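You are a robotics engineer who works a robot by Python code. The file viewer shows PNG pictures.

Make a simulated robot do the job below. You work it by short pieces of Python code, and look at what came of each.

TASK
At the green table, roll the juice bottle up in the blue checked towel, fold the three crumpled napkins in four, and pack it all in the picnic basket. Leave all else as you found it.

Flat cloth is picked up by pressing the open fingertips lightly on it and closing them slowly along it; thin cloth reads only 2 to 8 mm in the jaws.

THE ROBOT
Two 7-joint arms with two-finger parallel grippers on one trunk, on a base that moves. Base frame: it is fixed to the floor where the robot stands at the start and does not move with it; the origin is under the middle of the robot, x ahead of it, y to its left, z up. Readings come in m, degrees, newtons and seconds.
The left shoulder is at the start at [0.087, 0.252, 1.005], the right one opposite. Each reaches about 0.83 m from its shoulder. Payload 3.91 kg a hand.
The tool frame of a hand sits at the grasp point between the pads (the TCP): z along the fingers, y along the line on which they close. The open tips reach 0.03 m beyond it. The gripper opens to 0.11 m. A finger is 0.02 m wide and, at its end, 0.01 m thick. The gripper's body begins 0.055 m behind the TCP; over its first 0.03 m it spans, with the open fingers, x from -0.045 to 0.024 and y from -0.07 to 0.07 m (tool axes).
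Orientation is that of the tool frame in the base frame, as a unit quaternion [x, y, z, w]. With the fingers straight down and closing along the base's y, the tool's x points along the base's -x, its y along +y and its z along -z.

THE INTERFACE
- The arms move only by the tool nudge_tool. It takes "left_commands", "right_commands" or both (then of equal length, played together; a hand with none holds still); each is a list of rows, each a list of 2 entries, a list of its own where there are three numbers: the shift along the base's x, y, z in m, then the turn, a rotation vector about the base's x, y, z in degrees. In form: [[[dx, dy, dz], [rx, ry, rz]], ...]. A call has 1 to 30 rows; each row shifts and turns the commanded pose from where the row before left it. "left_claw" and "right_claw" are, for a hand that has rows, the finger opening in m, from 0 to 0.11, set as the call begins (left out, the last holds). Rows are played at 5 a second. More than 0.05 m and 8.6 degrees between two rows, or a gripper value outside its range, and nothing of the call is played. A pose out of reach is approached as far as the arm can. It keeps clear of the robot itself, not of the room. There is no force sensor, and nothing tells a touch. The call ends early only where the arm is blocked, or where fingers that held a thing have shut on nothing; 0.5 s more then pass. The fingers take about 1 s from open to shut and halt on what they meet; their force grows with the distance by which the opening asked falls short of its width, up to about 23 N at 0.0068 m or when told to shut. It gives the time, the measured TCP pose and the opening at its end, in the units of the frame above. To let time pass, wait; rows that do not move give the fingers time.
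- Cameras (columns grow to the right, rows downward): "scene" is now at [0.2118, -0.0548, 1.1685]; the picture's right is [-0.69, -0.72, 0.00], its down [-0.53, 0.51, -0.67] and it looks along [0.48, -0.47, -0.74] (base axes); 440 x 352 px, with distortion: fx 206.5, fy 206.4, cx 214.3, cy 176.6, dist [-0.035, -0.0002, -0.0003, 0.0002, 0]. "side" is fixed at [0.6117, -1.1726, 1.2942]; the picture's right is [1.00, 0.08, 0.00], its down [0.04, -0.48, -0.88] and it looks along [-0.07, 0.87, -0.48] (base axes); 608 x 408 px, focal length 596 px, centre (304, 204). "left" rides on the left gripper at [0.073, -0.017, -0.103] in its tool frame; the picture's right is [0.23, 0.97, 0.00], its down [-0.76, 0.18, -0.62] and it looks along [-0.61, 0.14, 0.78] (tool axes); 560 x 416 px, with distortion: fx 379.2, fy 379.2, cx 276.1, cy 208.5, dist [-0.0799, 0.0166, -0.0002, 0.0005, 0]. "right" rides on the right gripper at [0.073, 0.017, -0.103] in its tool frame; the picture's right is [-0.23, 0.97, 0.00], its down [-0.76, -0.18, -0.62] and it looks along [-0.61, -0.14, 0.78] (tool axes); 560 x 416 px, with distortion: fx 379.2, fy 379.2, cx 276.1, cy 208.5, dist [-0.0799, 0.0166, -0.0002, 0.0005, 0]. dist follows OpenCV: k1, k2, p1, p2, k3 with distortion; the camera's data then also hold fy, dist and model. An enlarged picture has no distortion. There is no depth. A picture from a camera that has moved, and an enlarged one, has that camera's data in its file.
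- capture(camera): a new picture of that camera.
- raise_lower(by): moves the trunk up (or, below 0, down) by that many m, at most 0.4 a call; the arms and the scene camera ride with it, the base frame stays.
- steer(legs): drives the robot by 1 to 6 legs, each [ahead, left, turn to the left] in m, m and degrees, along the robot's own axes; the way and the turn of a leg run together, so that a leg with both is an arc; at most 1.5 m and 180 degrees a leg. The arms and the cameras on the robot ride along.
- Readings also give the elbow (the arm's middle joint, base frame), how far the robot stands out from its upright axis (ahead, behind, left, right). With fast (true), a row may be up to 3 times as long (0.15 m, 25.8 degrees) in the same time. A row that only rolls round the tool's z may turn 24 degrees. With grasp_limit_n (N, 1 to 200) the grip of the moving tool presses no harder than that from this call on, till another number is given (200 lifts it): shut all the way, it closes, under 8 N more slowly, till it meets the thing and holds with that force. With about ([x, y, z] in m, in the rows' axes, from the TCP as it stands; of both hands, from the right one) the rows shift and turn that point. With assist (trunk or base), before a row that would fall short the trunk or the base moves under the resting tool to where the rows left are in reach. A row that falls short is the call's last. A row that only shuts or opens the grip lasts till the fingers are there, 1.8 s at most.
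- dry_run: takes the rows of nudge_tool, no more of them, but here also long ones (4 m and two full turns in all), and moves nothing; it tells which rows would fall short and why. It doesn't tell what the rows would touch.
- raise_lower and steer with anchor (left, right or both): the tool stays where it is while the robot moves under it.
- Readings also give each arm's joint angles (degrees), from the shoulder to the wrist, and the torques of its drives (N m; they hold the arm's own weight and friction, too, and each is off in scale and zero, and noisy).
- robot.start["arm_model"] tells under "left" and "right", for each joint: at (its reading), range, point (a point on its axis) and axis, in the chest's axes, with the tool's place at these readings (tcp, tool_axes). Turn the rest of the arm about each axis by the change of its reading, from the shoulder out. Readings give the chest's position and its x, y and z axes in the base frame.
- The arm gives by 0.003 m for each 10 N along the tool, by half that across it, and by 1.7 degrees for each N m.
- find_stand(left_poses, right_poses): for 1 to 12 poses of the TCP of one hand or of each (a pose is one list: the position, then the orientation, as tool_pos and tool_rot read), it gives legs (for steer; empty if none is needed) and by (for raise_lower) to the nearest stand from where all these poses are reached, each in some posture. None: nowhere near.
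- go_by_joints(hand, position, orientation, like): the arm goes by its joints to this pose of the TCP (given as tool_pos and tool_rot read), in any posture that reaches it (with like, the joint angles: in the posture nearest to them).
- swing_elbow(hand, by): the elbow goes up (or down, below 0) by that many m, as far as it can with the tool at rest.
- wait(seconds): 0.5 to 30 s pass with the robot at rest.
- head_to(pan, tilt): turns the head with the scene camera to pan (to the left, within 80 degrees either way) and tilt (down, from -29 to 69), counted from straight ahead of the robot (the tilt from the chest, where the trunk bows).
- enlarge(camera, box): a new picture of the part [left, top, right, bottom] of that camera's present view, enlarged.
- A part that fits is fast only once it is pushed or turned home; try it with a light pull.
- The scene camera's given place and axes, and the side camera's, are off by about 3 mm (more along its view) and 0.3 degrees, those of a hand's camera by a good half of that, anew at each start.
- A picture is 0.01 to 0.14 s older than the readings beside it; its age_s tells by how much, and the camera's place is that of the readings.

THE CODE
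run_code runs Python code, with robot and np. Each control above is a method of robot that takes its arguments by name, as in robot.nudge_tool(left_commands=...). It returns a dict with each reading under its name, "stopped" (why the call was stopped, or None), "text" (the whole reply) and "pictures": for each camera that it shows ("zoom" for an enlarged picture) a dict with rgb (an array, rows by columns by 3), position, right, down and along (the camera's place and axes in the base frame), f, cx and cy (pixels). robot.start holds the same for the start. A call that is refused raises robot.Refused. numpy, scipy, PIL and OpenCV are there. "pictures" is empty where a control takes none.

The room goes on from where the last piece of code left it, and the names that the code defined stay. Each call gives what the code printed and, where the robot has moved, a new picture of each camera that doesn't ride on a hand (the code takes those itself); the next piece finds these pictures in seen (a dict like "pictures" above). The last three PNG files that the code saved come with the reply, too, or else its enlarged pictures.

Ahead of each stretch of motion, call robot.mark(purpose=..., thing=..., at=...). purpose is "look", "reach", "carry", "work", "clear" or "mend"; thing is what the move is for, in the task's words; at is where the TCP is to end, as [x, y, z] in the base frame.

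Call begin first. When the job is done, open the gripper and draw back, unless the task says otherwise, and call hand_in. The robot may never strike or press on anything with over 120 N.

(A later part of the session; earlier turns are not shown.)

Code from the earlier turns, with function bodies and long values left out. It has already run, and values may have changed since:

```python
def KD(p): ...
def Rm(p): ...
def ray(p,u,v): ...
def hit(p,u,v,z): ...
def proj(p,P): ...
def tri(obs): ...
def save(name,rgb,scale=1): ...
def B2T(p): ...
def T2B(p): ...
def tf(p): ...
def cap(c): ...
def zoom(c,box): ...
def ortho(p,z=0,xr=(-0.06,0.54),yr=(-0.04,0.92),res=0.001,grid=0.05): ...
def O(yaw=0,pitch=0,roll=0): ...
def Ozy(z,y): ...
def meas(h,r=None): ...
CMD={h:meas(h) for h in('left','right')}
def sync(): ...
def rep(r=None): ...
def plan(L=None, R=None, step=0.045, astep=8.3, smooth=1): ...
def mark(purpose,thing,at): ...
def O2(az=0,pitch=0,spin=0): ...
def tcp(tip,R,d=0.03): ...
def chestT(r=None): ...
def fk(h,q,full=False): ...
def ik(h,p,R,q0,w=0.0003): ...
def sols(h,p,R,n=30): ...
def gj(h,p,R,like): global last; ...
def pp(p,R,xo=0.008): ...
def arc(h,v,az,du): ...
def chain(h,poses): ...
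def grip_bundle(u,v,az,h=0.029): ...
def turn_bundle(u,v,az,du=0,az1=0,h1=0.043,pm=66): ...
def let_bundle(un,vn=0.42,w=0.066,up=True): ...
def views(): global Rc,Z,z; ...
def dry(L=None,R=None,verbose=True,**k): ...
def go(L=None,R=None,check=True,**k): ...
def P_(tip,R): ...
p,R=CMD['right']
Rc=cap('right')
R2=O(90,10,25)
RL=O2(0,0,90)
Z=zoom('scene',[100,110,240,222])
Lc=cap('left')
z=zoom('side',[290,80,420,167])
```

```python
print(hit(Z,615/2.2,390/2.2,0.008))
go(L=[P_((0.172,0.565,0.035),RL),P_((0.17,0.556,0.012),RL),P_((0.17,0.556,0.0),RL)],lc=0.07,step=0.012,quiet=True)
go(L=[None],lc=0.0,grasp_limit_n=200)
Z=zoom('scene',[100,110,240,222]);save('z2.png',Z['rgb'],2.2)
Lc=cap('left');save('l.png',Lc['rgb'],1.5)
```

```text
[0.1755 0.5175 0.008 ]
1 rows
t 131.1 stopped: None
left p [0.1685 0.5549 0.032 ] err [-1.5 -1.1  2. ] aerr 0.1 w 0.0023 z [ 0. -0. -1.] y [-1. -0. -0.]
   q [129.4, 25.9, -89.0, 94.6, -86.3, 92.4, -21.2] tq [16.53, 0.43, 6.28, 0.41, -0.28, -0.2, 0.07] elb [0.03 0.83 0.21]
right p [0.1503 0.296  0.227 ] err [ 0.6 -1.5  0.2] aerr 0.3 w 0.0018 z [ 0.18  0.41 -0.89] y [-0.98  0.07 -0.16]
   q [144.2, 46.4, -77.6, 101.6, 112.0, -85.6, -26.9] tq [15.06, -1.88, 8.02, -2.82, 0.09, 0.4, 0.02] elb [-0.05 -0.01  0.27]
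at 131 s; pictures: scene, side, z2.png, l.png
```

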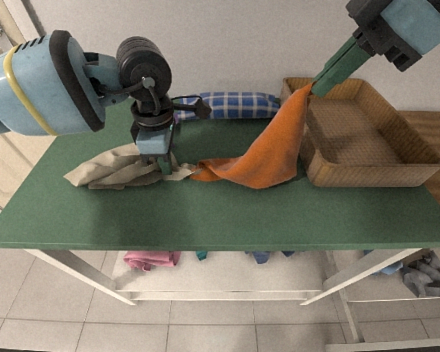

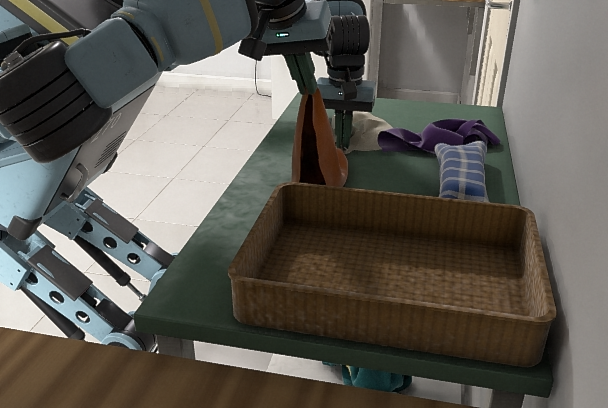

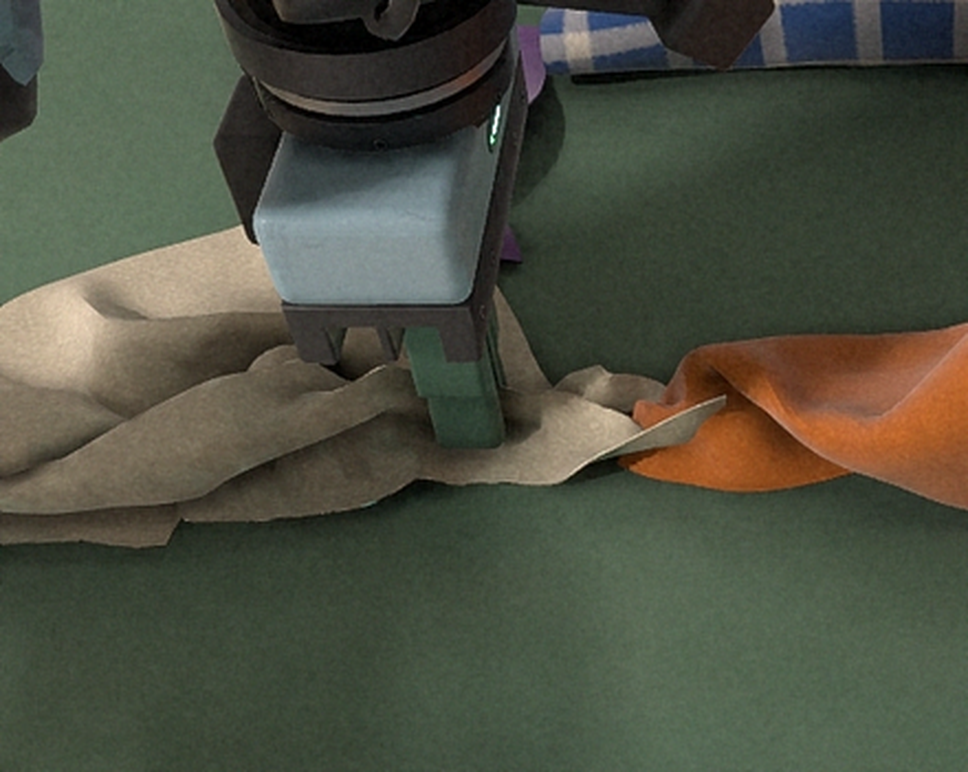

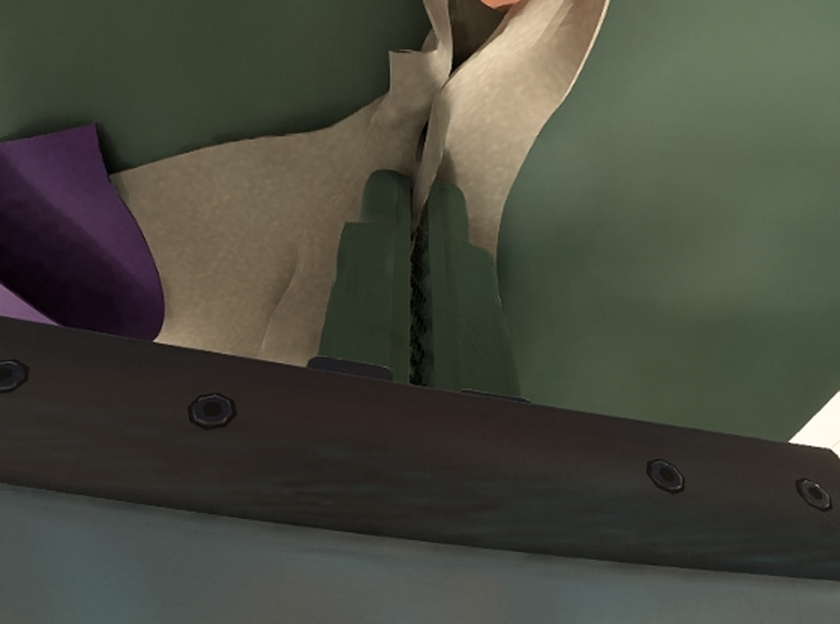

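```python
mark('mend','beige napkin',tcp((0.15,0.70,0.05),RL))
go(L=[P_((0.165,0.58,0.03),RL),P_((0.155,0.66,0.05),RL),P_((0.15,0.70,0.05),RL)],R=[P_((0.155,0.30,0.20),R2),P_((0.155,0.25,0.20),R2),P_((0.155,0.225,0.20),R2)],step=[0.03,0.025,0.008])
Z=zoom('scene',[80,90,240,218]);save('z2.png',Z['rgb'],2.2)
Lc=cap('left');save('l.png',Lc['rgb'],1.5)
```

```text
12 rows
t 134.0 stopped: None
left p [0.1489 0.697  0.0817] err [-1.1 -3.   1.7] aerr 0.5 w 0.0028 z [ 0.   -0.01 -1.  ] y [-1.  0. -0.]
   q [133.9, 47.8, -86.3, 104.6, -81.8, 97.9, -32.7] tq [15.08, 3.06, 6.75, -0.89, -1.12, 1.13, 0.08] elb [-0.04  0.94  0.22]
right p [0.151  0.2139 0.2259] err [ 1.2  1.4 -0.9] aerr 0.3 w 0.0018 z [ 0.17  0.42 -0.89] y [-0.98  0.07 -0.16]
   q [143.0, 56.1, -76.4, 100.0, 114.2, -89.9, -37.4] tq [14.69, 1.31, 8.45, -3.86, -0.73, -0.51, 0.03] elb [-0.08 -0.05  0.25]
at 135 s; pictures: scene, side, z2.png, l.png
```

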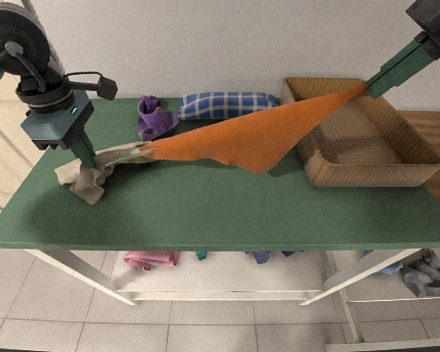

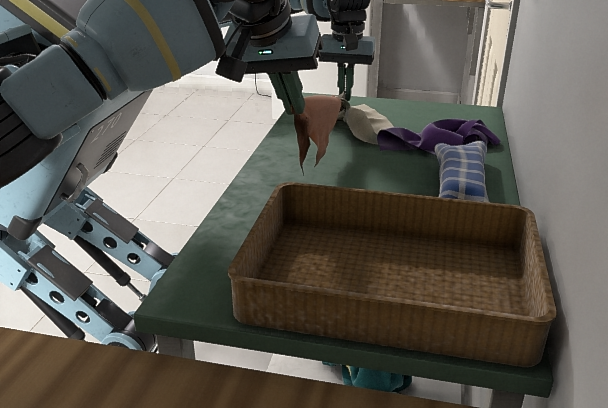

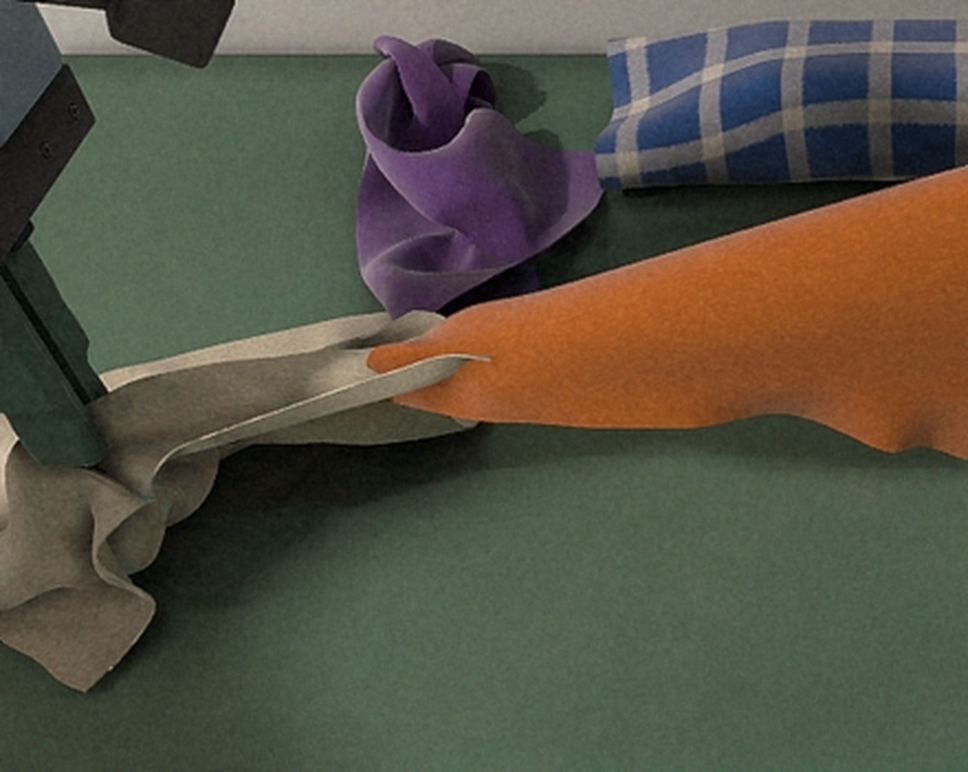

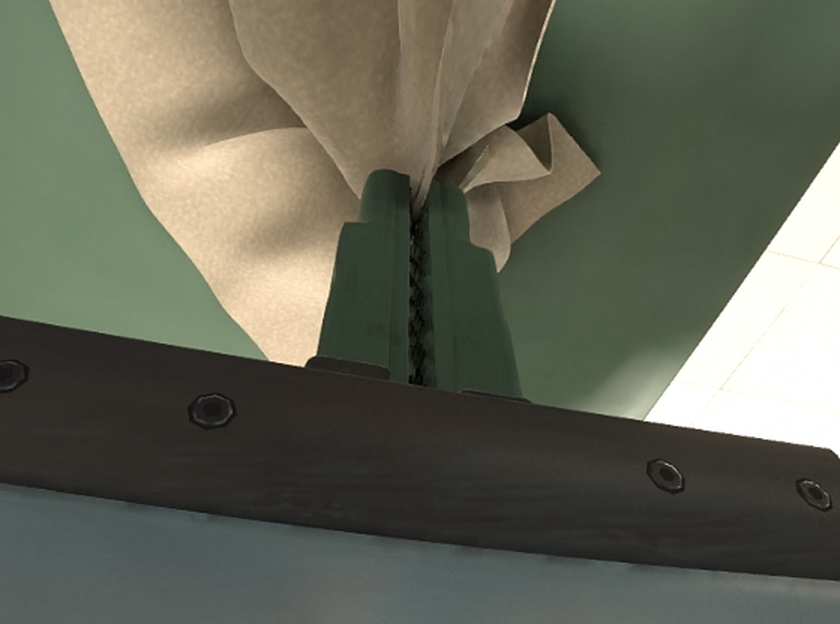

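```python
RL=O2(0,0,240)
go(L=[P_((0.15,0.67,0.04),O2(0,0,165)),P_((0.15,0.655,0.04),RL),P_((0.15,0.72,0.04),RL)],step=[0.03,0.03,0.01])
Z=zoom('scene',[60,90,220,218]);save('z2.png',Z['rgb'],2.2)
Lc=cap('left');save('l.png',Lc['rgb'],1.5)
Rc=cap('right');save('r.png',Rc['rgb'],1.5)
```

```text
27 rows
t 140.9 stopped: None
left p [0.1492 0.7101 0.075 ] err [-0.8 -9.9  5. ] aerr 2.4 w 0.0046 z [ 0.01 -0.02 -1.  ] y [ 0.85 -0.53  0.02]
   q [137.1, 50.2, -91.4, 105.1, -80.4, 94.0, 113.2] tq [12.66, 11.57, 1.68, -4.83, -3.47, 4.33, 0.8] elb [-0.05  0.95  0.23]
right p [0.1504 0.2211 0.2224] err [ 0.7  8.6 -4.4] aerr 1.3 w 0.0018 z [ 0.17  0.43 -0.89] y [-0.99  0.06 -0.15]
   q [142.5, 55.8, -76.3, 100.6, 114.7, -88.8, -37.3] tq [17.09, 8.81, 9.28, -7.85, -2.72, -2.96, 0.08] elb [-0.08 -0.05  0.25]
at 141 s; pictures: scene, side, z2.png, l.png, r.png
```

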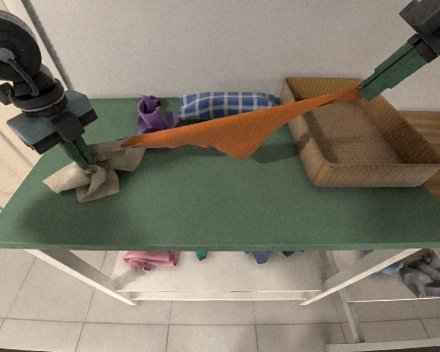

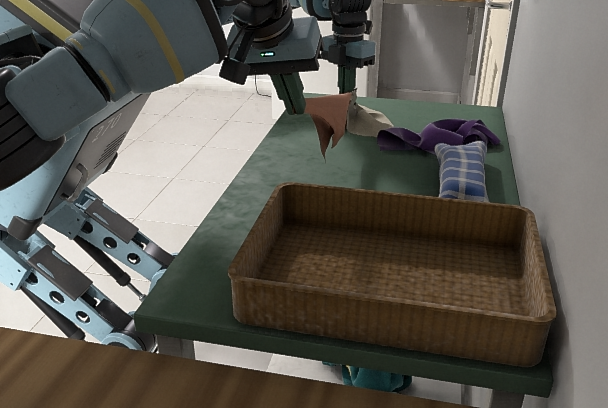

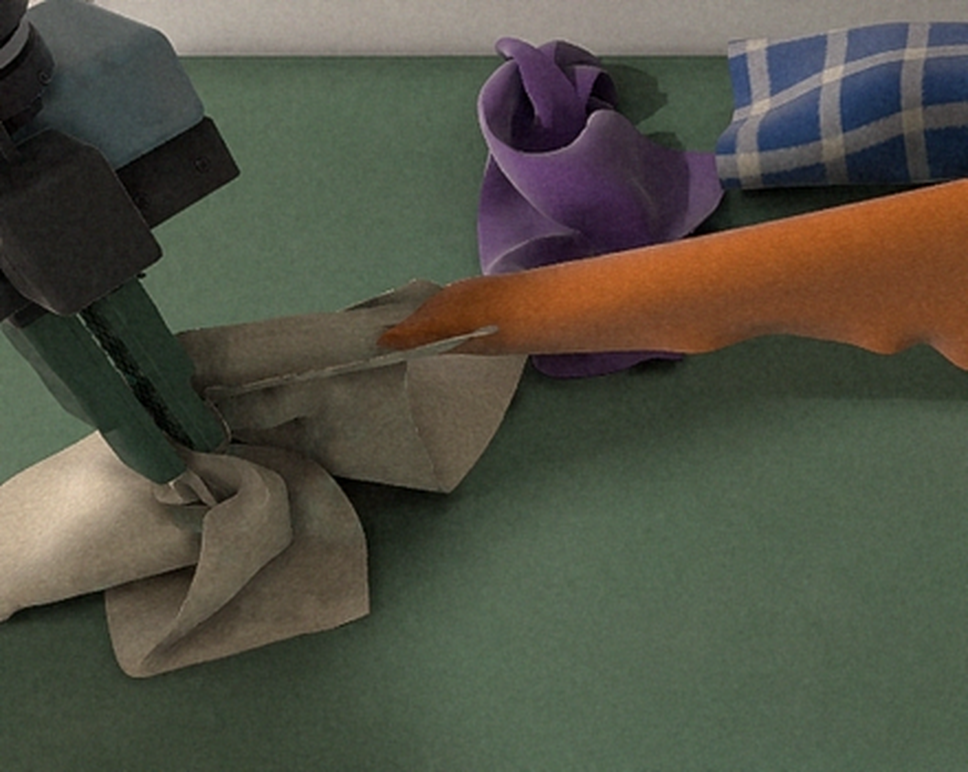

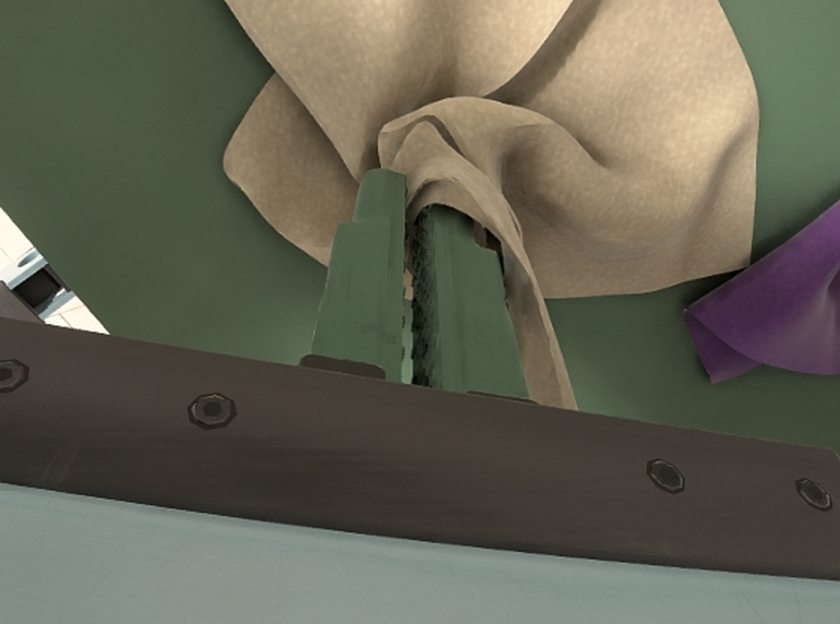

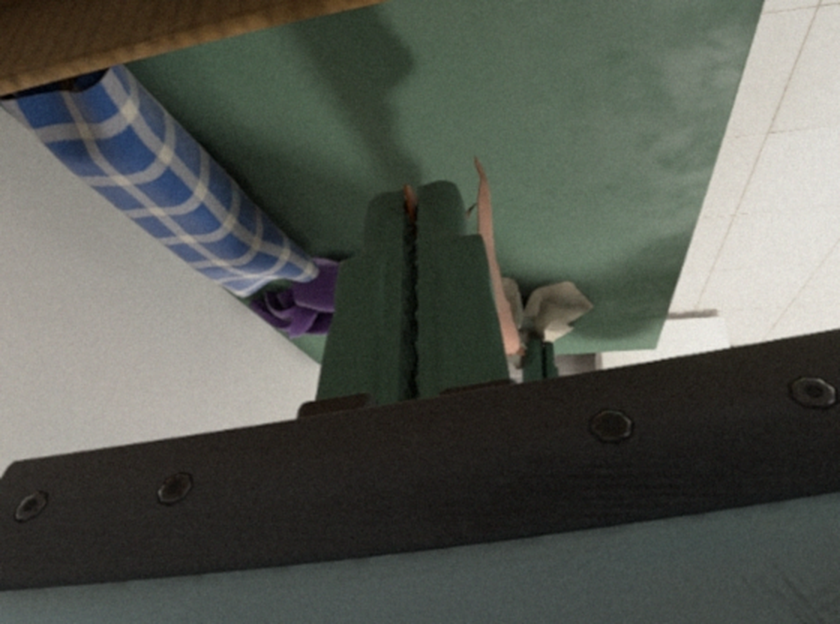

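```python
Z=zoom('scene',[112,128,152,160]);save('z2.png',Z['rgb'],2.2)
z=zoom('side',[300,70,380,124]);save('z.png',z['rgb'],1.5)
Rc=cap('right');save('r.png',Rc['rgb'],1.5)
print(Z['age_s'])
```

```text
0.047
at 141 s; pictures: z2.png, z.png, r.png
```

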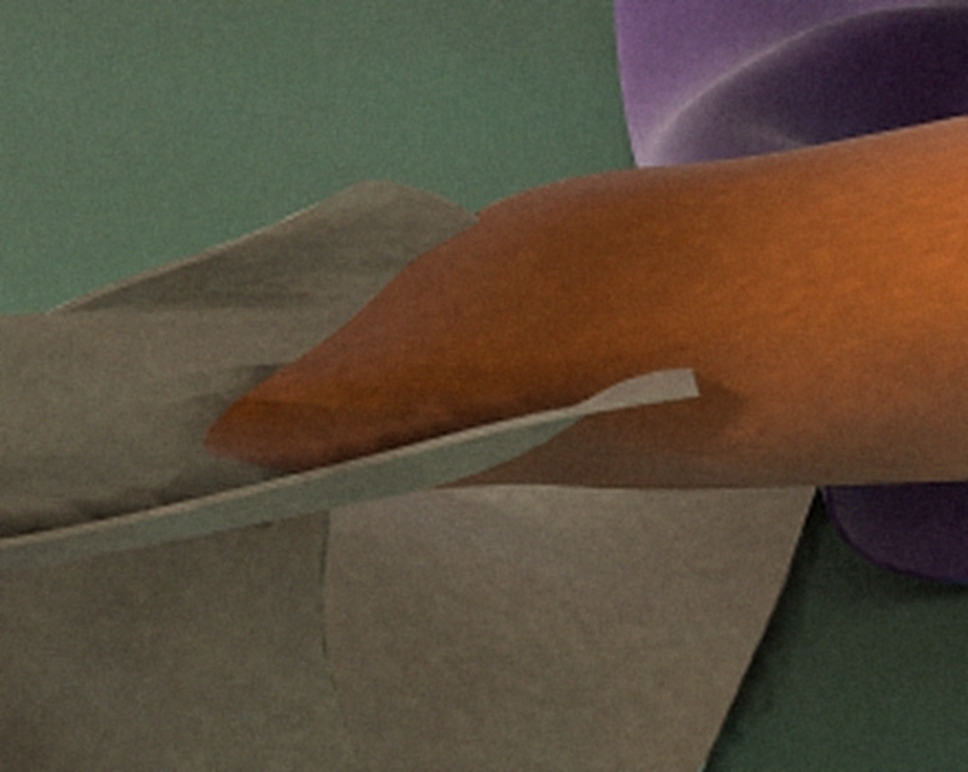

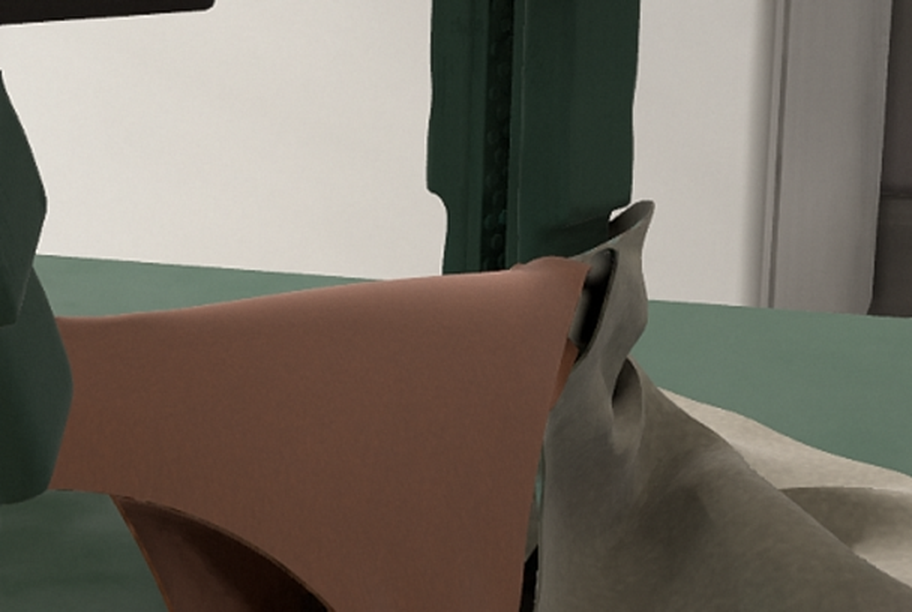

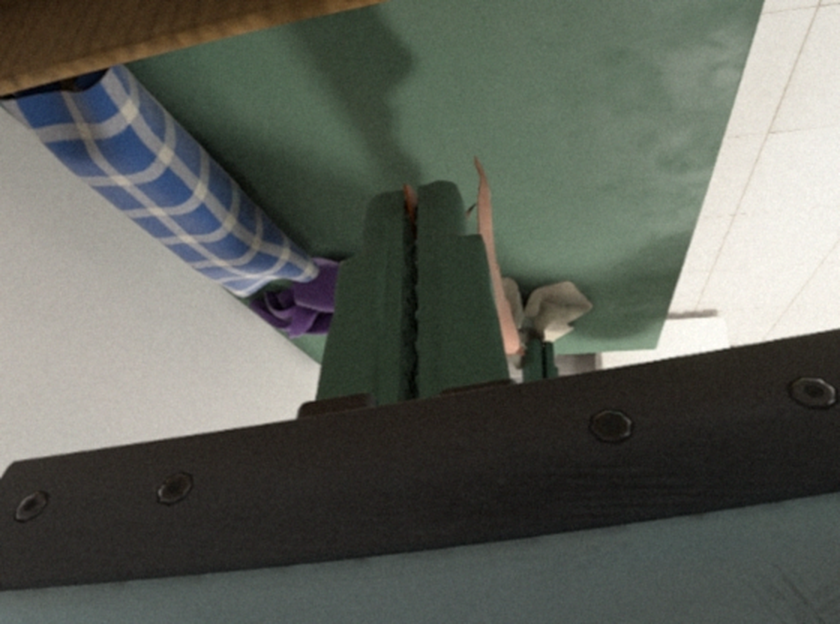

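```python
RL=O2(0,0,110)
mark('mend','beige napkin',tcp((0.14,0.66,0.06),RL))
go(L=[P_((0.15,0.66,0.04),O2(0,0,236)),P_((0.145,0.66,0.05),O2(0,0,175)),P_((0.14,0.66,0.06),RL)],R=[P_((0.155,0.25,0.195),R2),P_((0.155,0.285,0.18),R2),P_((0.15,0.31,0.17),R2)],step=[0.012,0.02,0.02])
Z=zoom('scene',[30,90,330,240]);save('z2.png',Z['rgb'],2.4)
Lc=cap('left');save('l.png',Lc['rgb'],1.5)
z=zoom('side',[260,50,460,184]);save('z.png',z['rgb'],1.5)
```

```text
21 rows
t 146.0 stopped: None
left p [0.1403 0.6591 0.0898] err [ 0.3 -0.9 -0.2] aerr 0.3 w 0.0023 z [ 0. -0. -1.] y [-0.94 -0.34  0.  ]
   q [134.2, 43.0, -85.1, 105.5, -80.8, 98.7, -6.8] tq [16.23, 0.77, 8.62, 0.25, -0.33, -0.29, 0.05] elb [-0.02  0.92  0.23]
right p [0.1455 0.2965 0.1961] err [ 0.7 -1.  -0.7] aerr 0.3 w 0.0018 z [ 0.18  0.42 -0.89] y [-0.98  0.07 -0.16]
   q [141.3, 48.5, -78.6, 106.1, 109.8, -82.2, -26.1] tq [14.6, -1.59, 8.34, -3.1, 0.19, 0.35, 0.0] elb [-0.05 -0.02  0.26]
at 146 s; pictures: scene, side, z2.png, l.png, z.png
```

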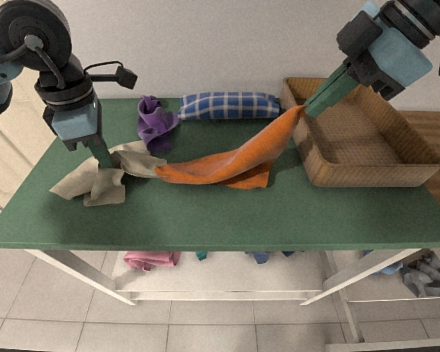

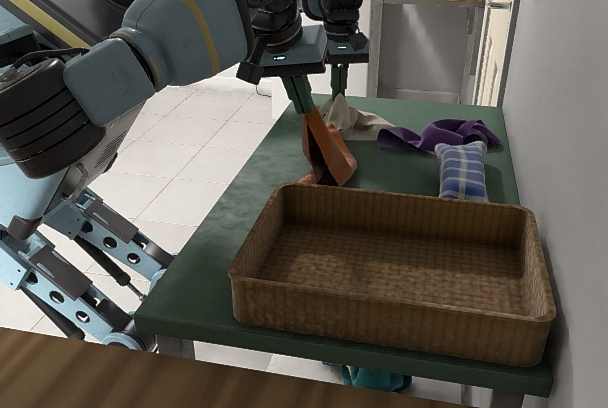

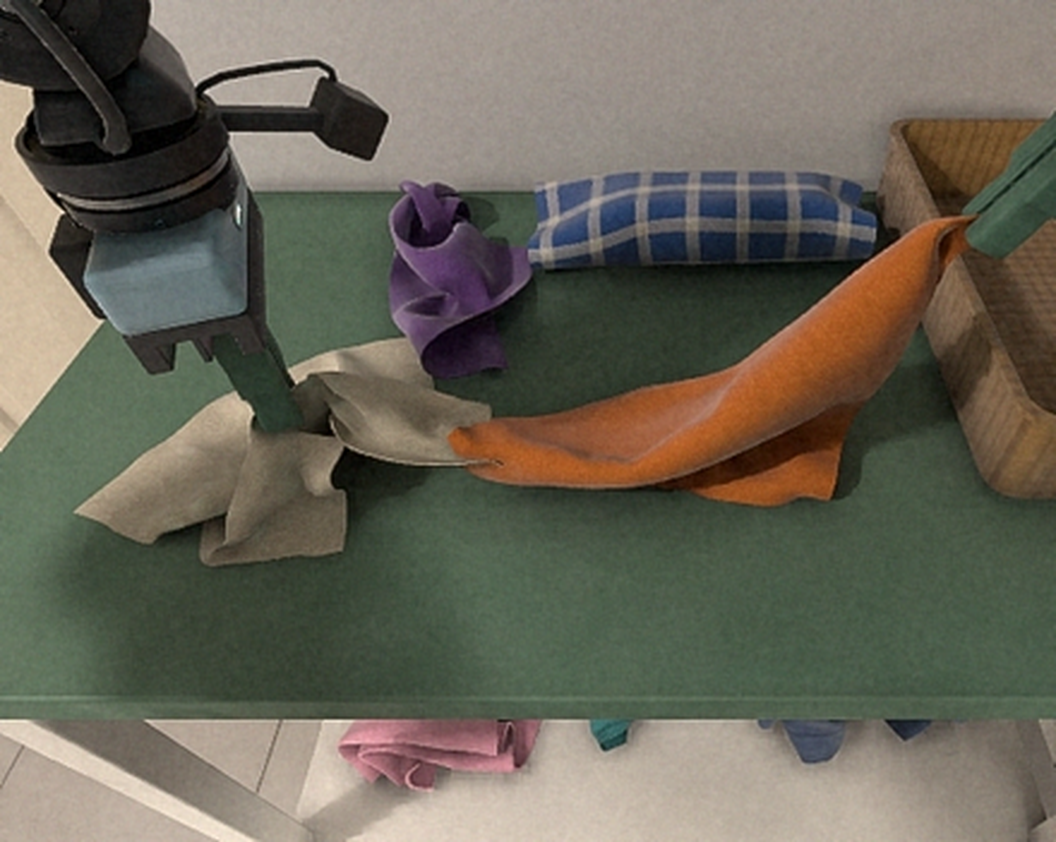

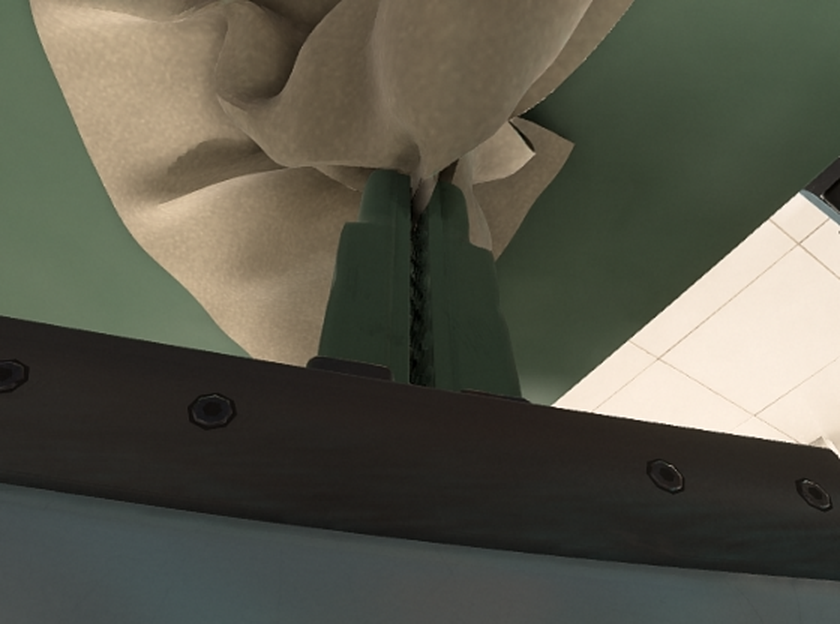

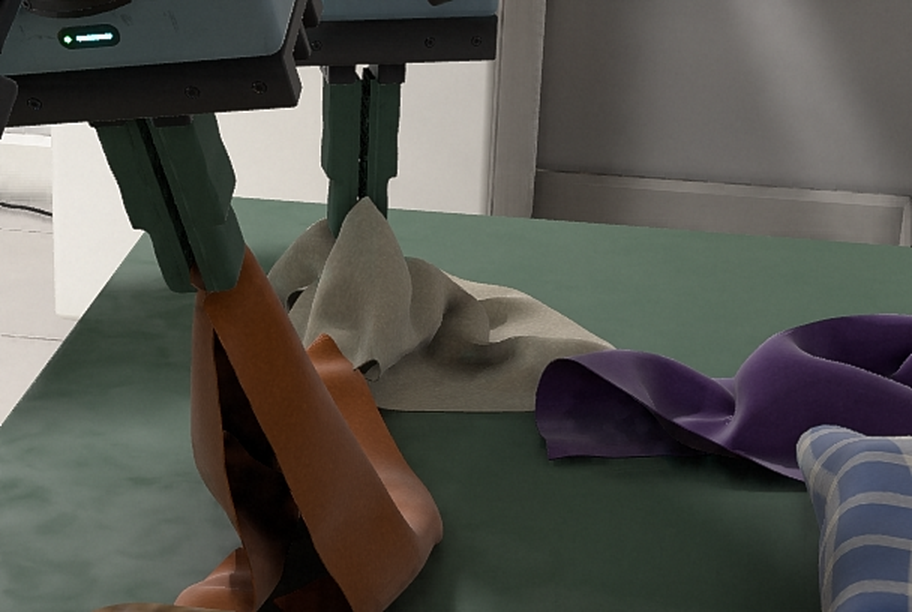

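```python
Z=zoom('scene',[195,125,305,213]);save('z2.png',Z['rgb'],2.2)
Z2=zoom('scene',[80,130,180,210]);save('z3.png',Z2['rgb'],2.2)
Rc=cap('right');save('r.png',Rc['rgb'],1.7)
```

```text
at 146 s; pictures: z2.png, z3.png, r.png
```

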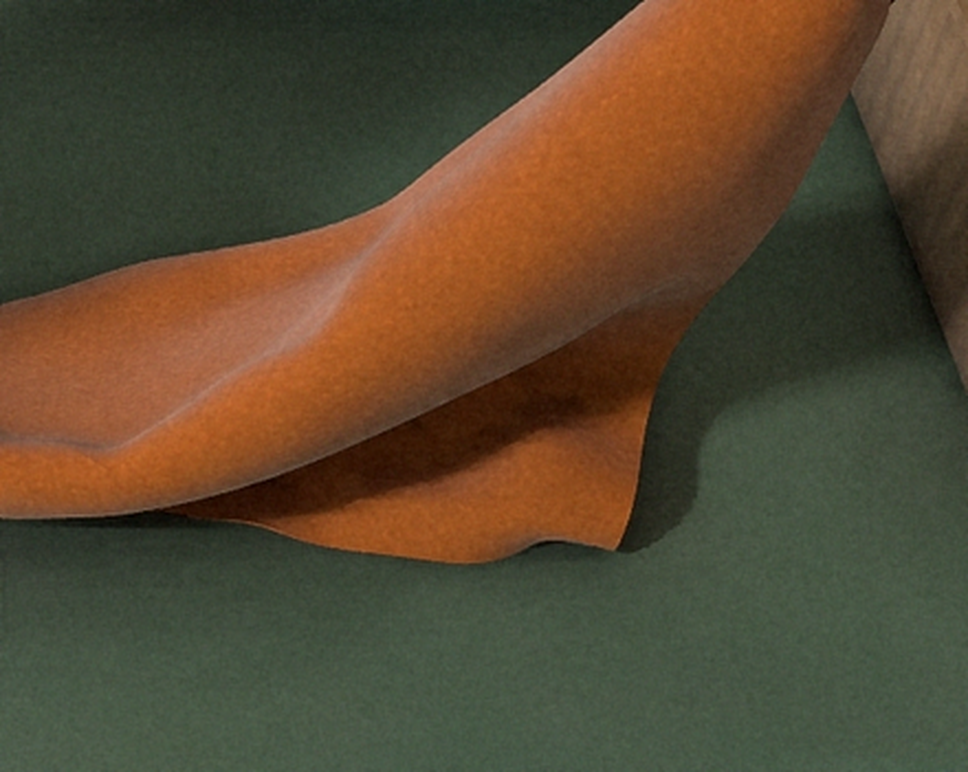

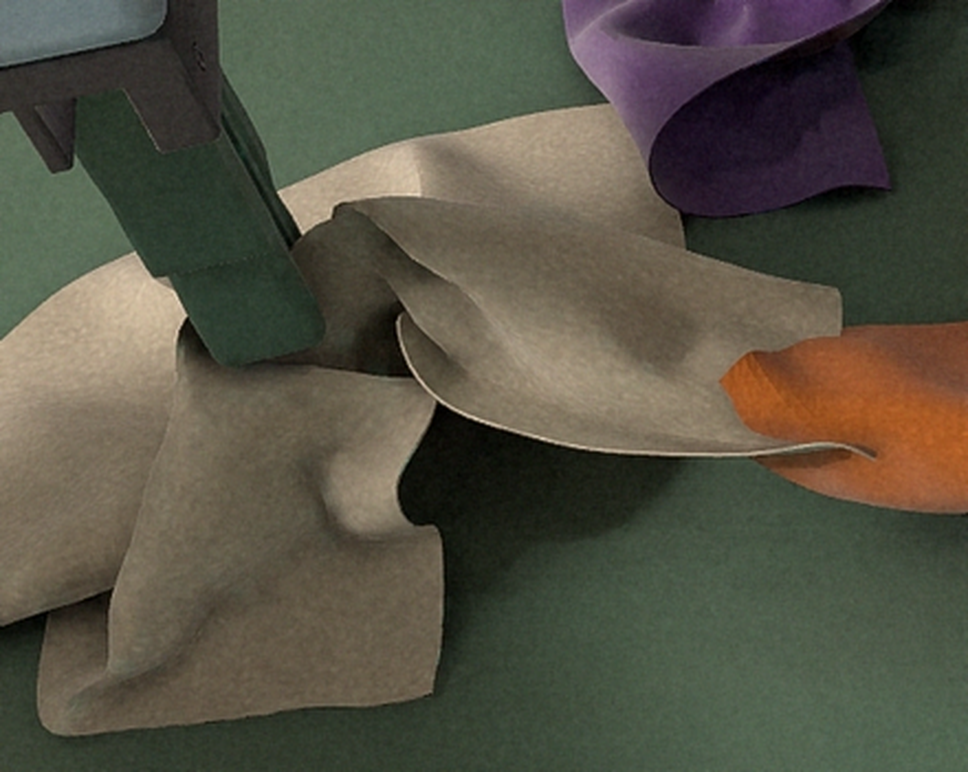

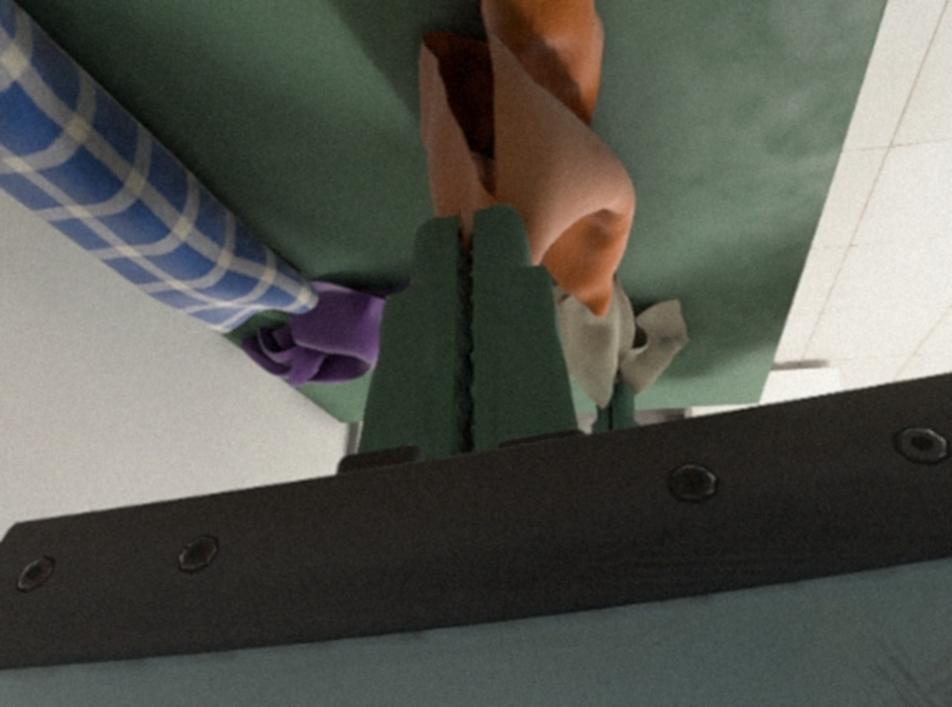

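```python
Dc=hit(Z,620/2.2,550/2.2,0.003);Qc=hit(Z2,433/2.2,693/2.2,0.003);print(Dc,Qc)
mark('clear','orange napkin',tcp((0.225,0.33,0.05),O(80,0,12)))
go(L=[P_((0.15,0.665,0.045),O2(0,0,118)),P_((0.155,0.67,0.03),O2(0,0,125))],R=[P_((0.19,0.32,0.11),O(85,5,18)),P_((0.225,0.33,0.05),O(80,0,12))],step=0.025,quiet=True)
mark('reach','orange napkin',tcp(Dc,O2(0,0,45)))
go(L=[None,P_((0.15,0.672,0.055),O2(0,0,130)),P_((0.13,0.665,0.10),O2(0,0,175)),P_((Qc[0]+0.018,Qc[1]+0.018,0.075),O2(0,0,225))],
   R=[None,P_((0.222,0.327,0.075),O(78,0,10)),P_((0.17,0.35,0.11),O(60,0,5)),P_((Dc[0]+0.018,Dc[1]+0.018,0.075),O2(0,0,45))],lc=0.032,rc=0.032,step=0.03)
Z=zoom('scene',[30,90,330,260]);save('z2.png',Z['rgb'],2.4)
Lc=cap('left');save('l.png',Lc['rgb'],1.5)
Rc=cap('right');save('r.png',Rc['rgb'],1.5)
```

```text
[0.1198 0.353  0.003 ] [0.084  0.6381 0.003 ]
15 rows
t 156.4 stopped: None
left p [0.1021 0.6552 0.1053] err [ 0.1 -1.   0.3] aerr 0.3 w 0.0324 z [-0. -0. -1.] y [ 0.71 -0.71 -0.  ]
   q [142.7, 45.4, -91.5, 112.9, -74.4, 95.2, 112.9] tq [15.42, -0.32, 8.47, -0.58, -0.24, -0.11, 0.05] elb [-0.04  0.93  0.26]
right p [0.1386 0.3692 0.1045] err [ 0.8 -1.9 -0.5] aerr 0.4 w 0.0317 z [ 0.  0. -1.] y [-0.71  0.7  -0.  ]
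   q [143.7, 26.4, -94.6, 98.7, 106.6, -91.1, 26.4] tq [16.64, 0.62, 8.55, -2.98, 0.14, -0.07, -0.01] elb [0.01 0.09 0.28]
at 156 s; pictures: scene, side, z2.png, l.png, r.png
```

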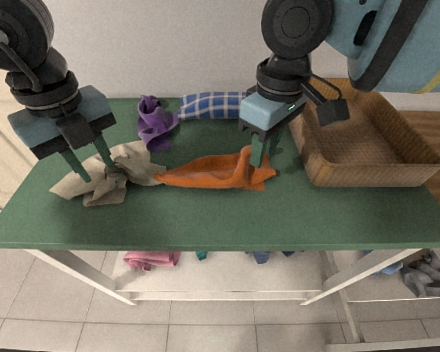

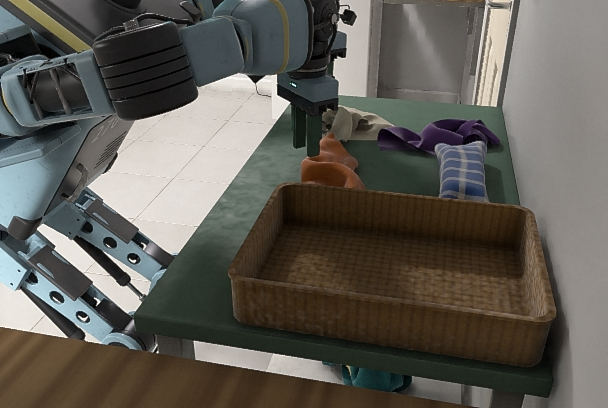

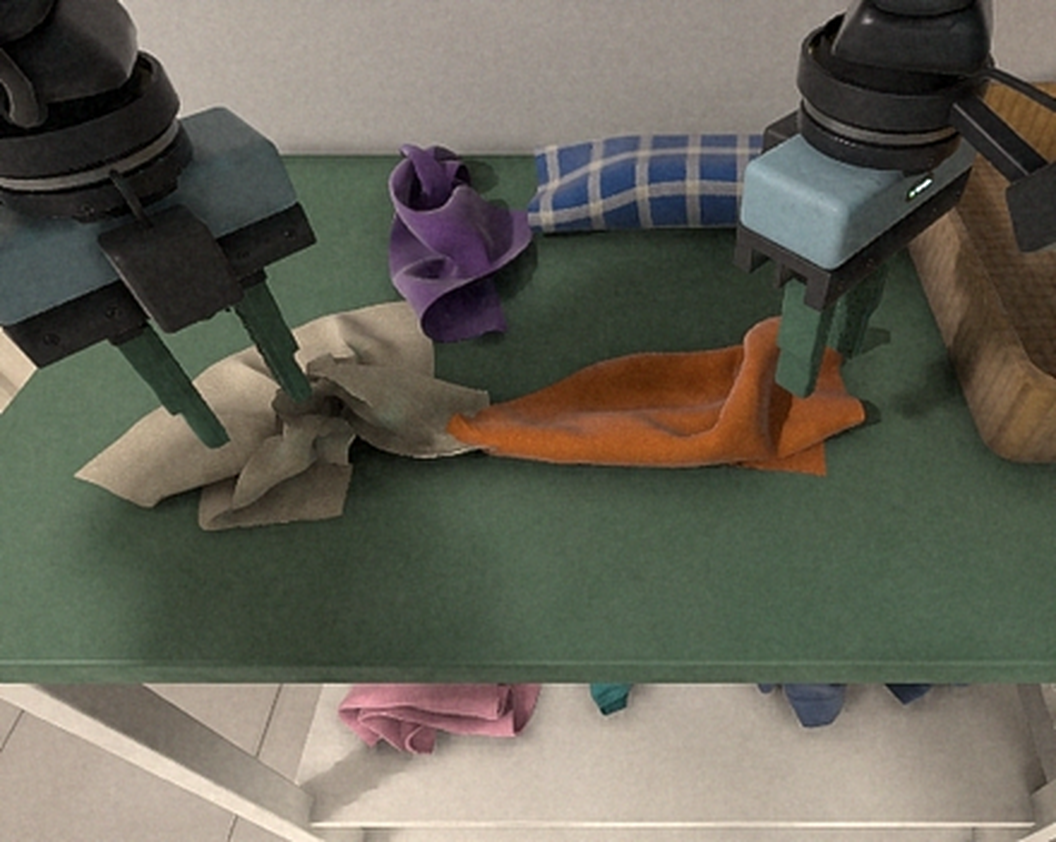

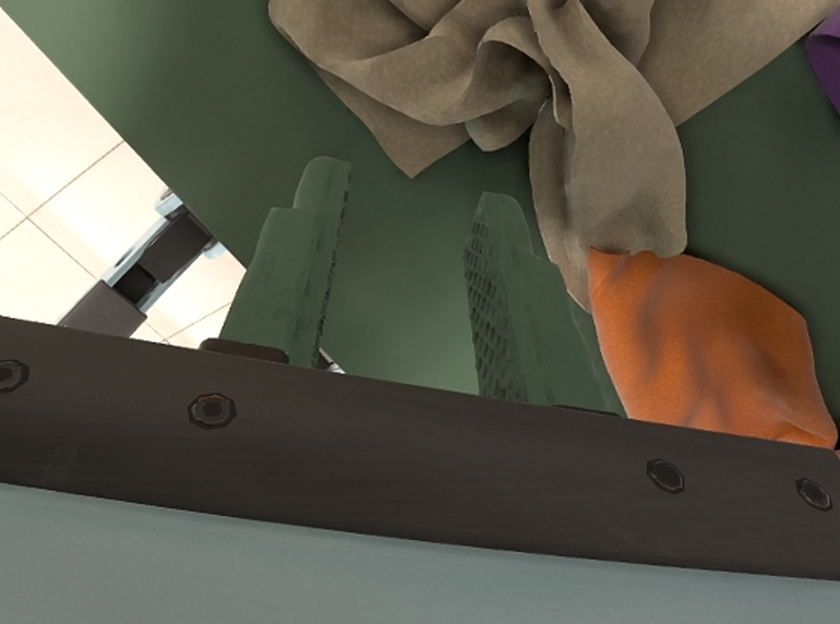

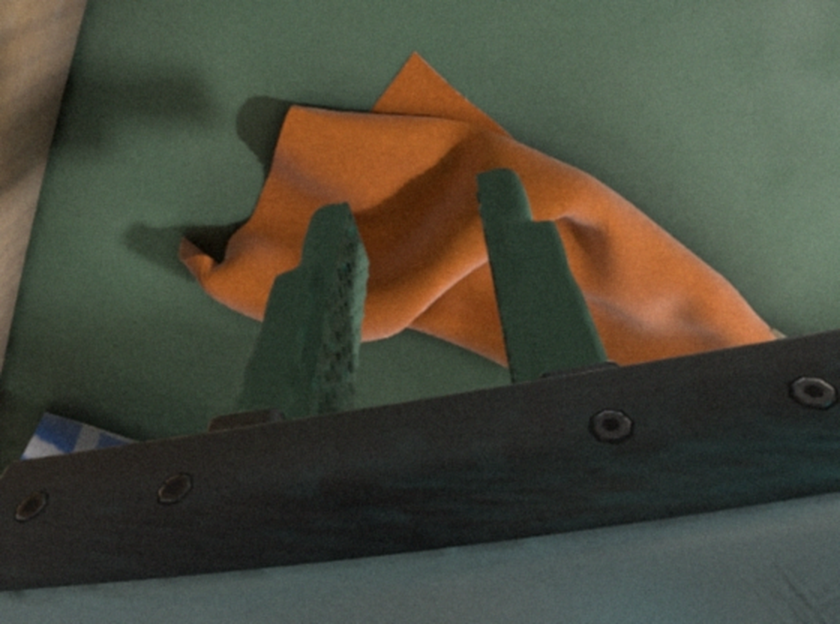

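```python
Dc=hit(Rc,416/1.5,52/1.5,0.002);Qc=hit(Lc,412/1.5,178/1.5,0.002);print(Dc,Qc)
print(tri([(Rc,416/1.5,52/1.5),(Z,827/2.4,476/2.4)]),tri([(Lc,412/1.5,178/1.5),(Z,343/2.4,515/2.4)]))
print('fold end',tri([(Rc,291/1.5,106/1.5),(Z,863/2.4,420/2.4)]))
save('o.png',np.hstack([ortho(Lc,z=0.002,xr=(0.04,0.2),yr=(0.58,0.74),res=0.0003,grid=0.02),ortho(Rc,z=0.002,xr=(0.07,0.23),yr=(0.29,0.45),res=0.0003,grid=0.02)][0:2]) if True else 0)
Z=zoom('scene',[225,145,295,201]);save('z2.png',Z['rgb'],2)
Z2=zoom('scene',[75,160,145,216]);save('z3.png',Z2['rgb'],2)
```

```text
[0.1168 0.3564 0.002 ] [0.0884 0.6363 0.002 ]
(array([ 0.1168,  0.3557, -0.0032]), array([0.0017, 0.0017])) (array([0.0865, 0.6373, 0.0006]), array([0.0021, 0.0021]))
fold end (array([0.1553, 0.3274, 0.0034]), array([0.0009, 0.0009]))
at 156 s; pictures: o.png, z2.png, z3.png
```

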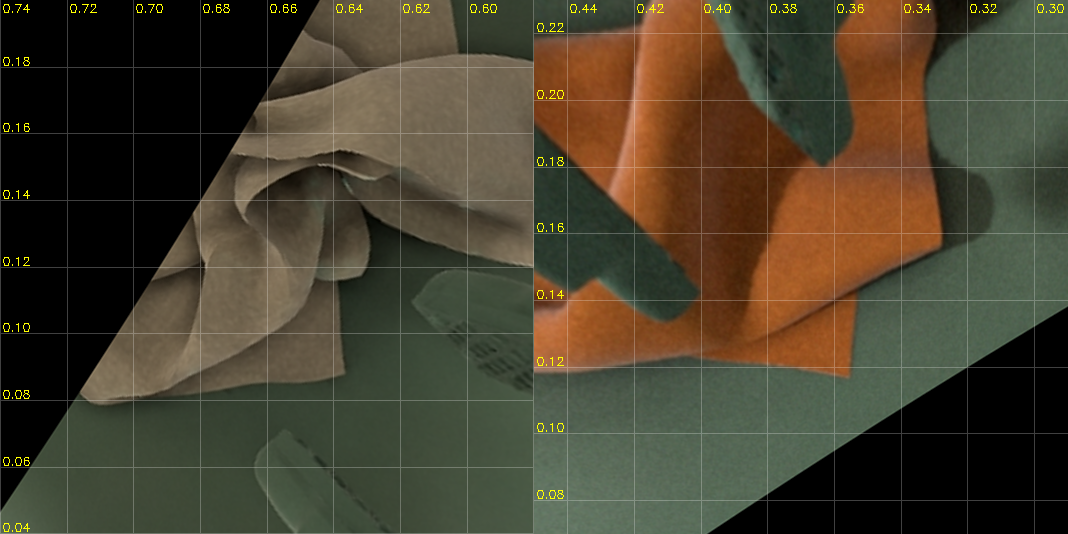

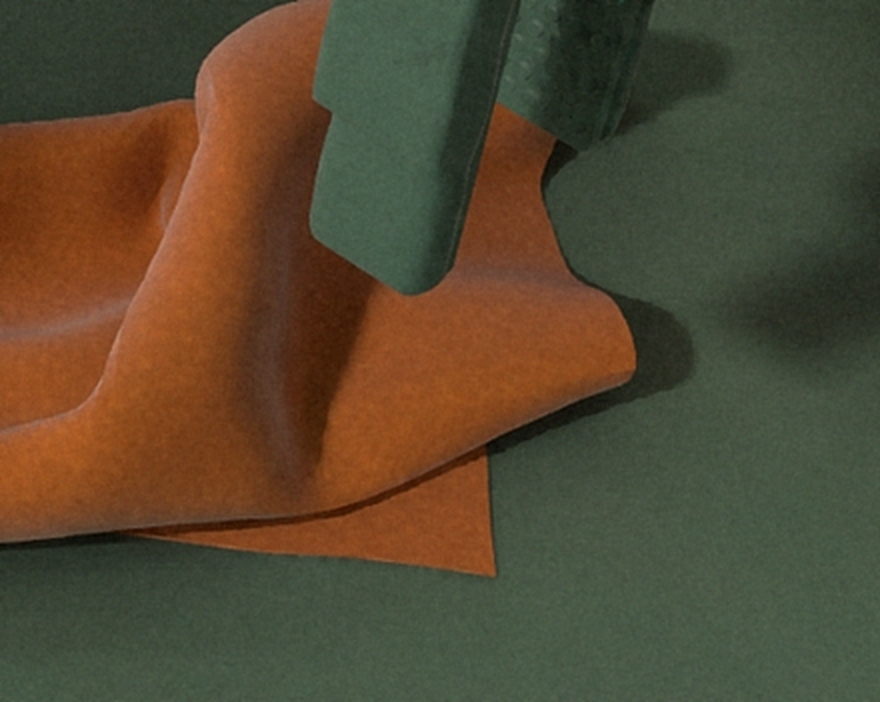

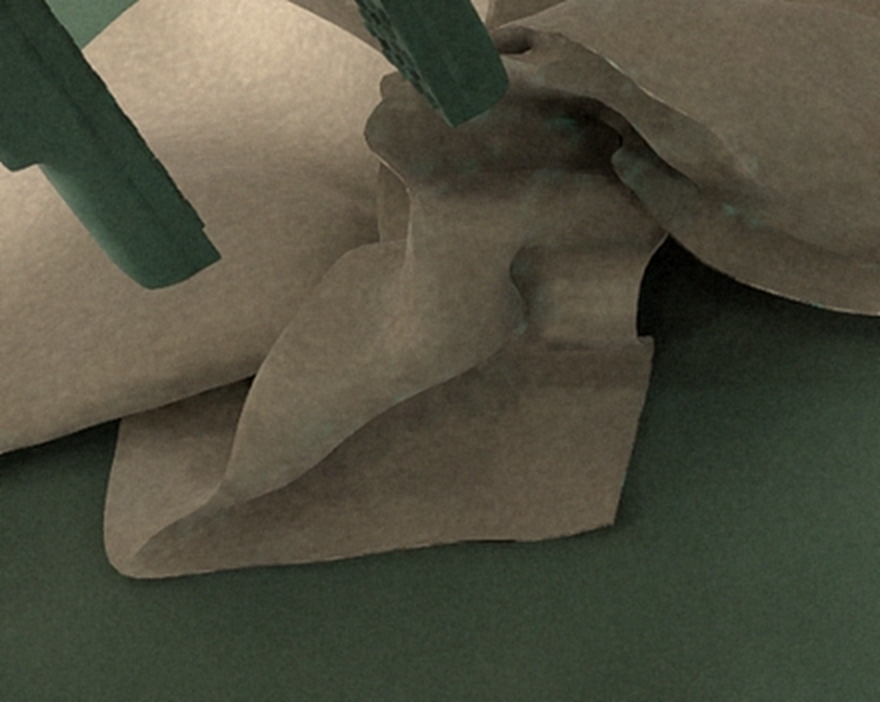

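```python
RL=O2(0,0,225);RR=O2(0,0,27)
go(L=[P_((0.092,0.642,0.035),RL),P_((0.094,0.644,0.008),RL),P_((0.1005,0.651,0.005),RL),P_((0.1005,0.651,-0.001),RL)],
   R=[P_((0.118,0.367,0.035),RR),P_((0.118,0.367,0.006),RR),P_((0.131,0.373,0.004),RR),P_((0.131,0.373,-0.002),RR)],lc=0.029,rc=0.028,step=[0.025,0.015,0.008,0.006])
Lc=cap('left');save('l.png',Lc['rgb'],1.5)
Rc=cap('right');save('r.png',Rc['rgb'],1.5)
Z=zoom('scene',[70,140,300,230]);save('z2.png',Z['rgb'],2.4)
```

```text
8 rows
t 158.5 stopped: None
left p [0.1006 0.6507 0.0315] err [ 0.1 -0.3  2.5] aerr 0.4 w 0.0294 z [ 0. -0. -1.] y [ 0.7  -0.71  0.  ]
   q [135.0, 45.8, -95.0, 116.2, -83.2, 88.5, 114.8] tq [13.71, -0.03, 6.26, 1.31, -0.15, -0.18, 0.11] elb [-0.03  0.93  0.22]
right p [0.1316 0.3723 0.0333] err [ 0.6 -0.7  5.3] aerr 0.3 w 0.0278 z [ 0. -0. -1.] y [-0.46  0.89 -0.  ]
   q [138.7, 26.6, -99.9, 102.8, 100.5, -83.7, 47.5] tq [12.8, -1.18, 5.17, -1.76, -0.15, 0.44, 0.06] elb [0.02 0.09 0.25]
at 159 s; pictures: scene, side, l.png, r.png, z2.png
```

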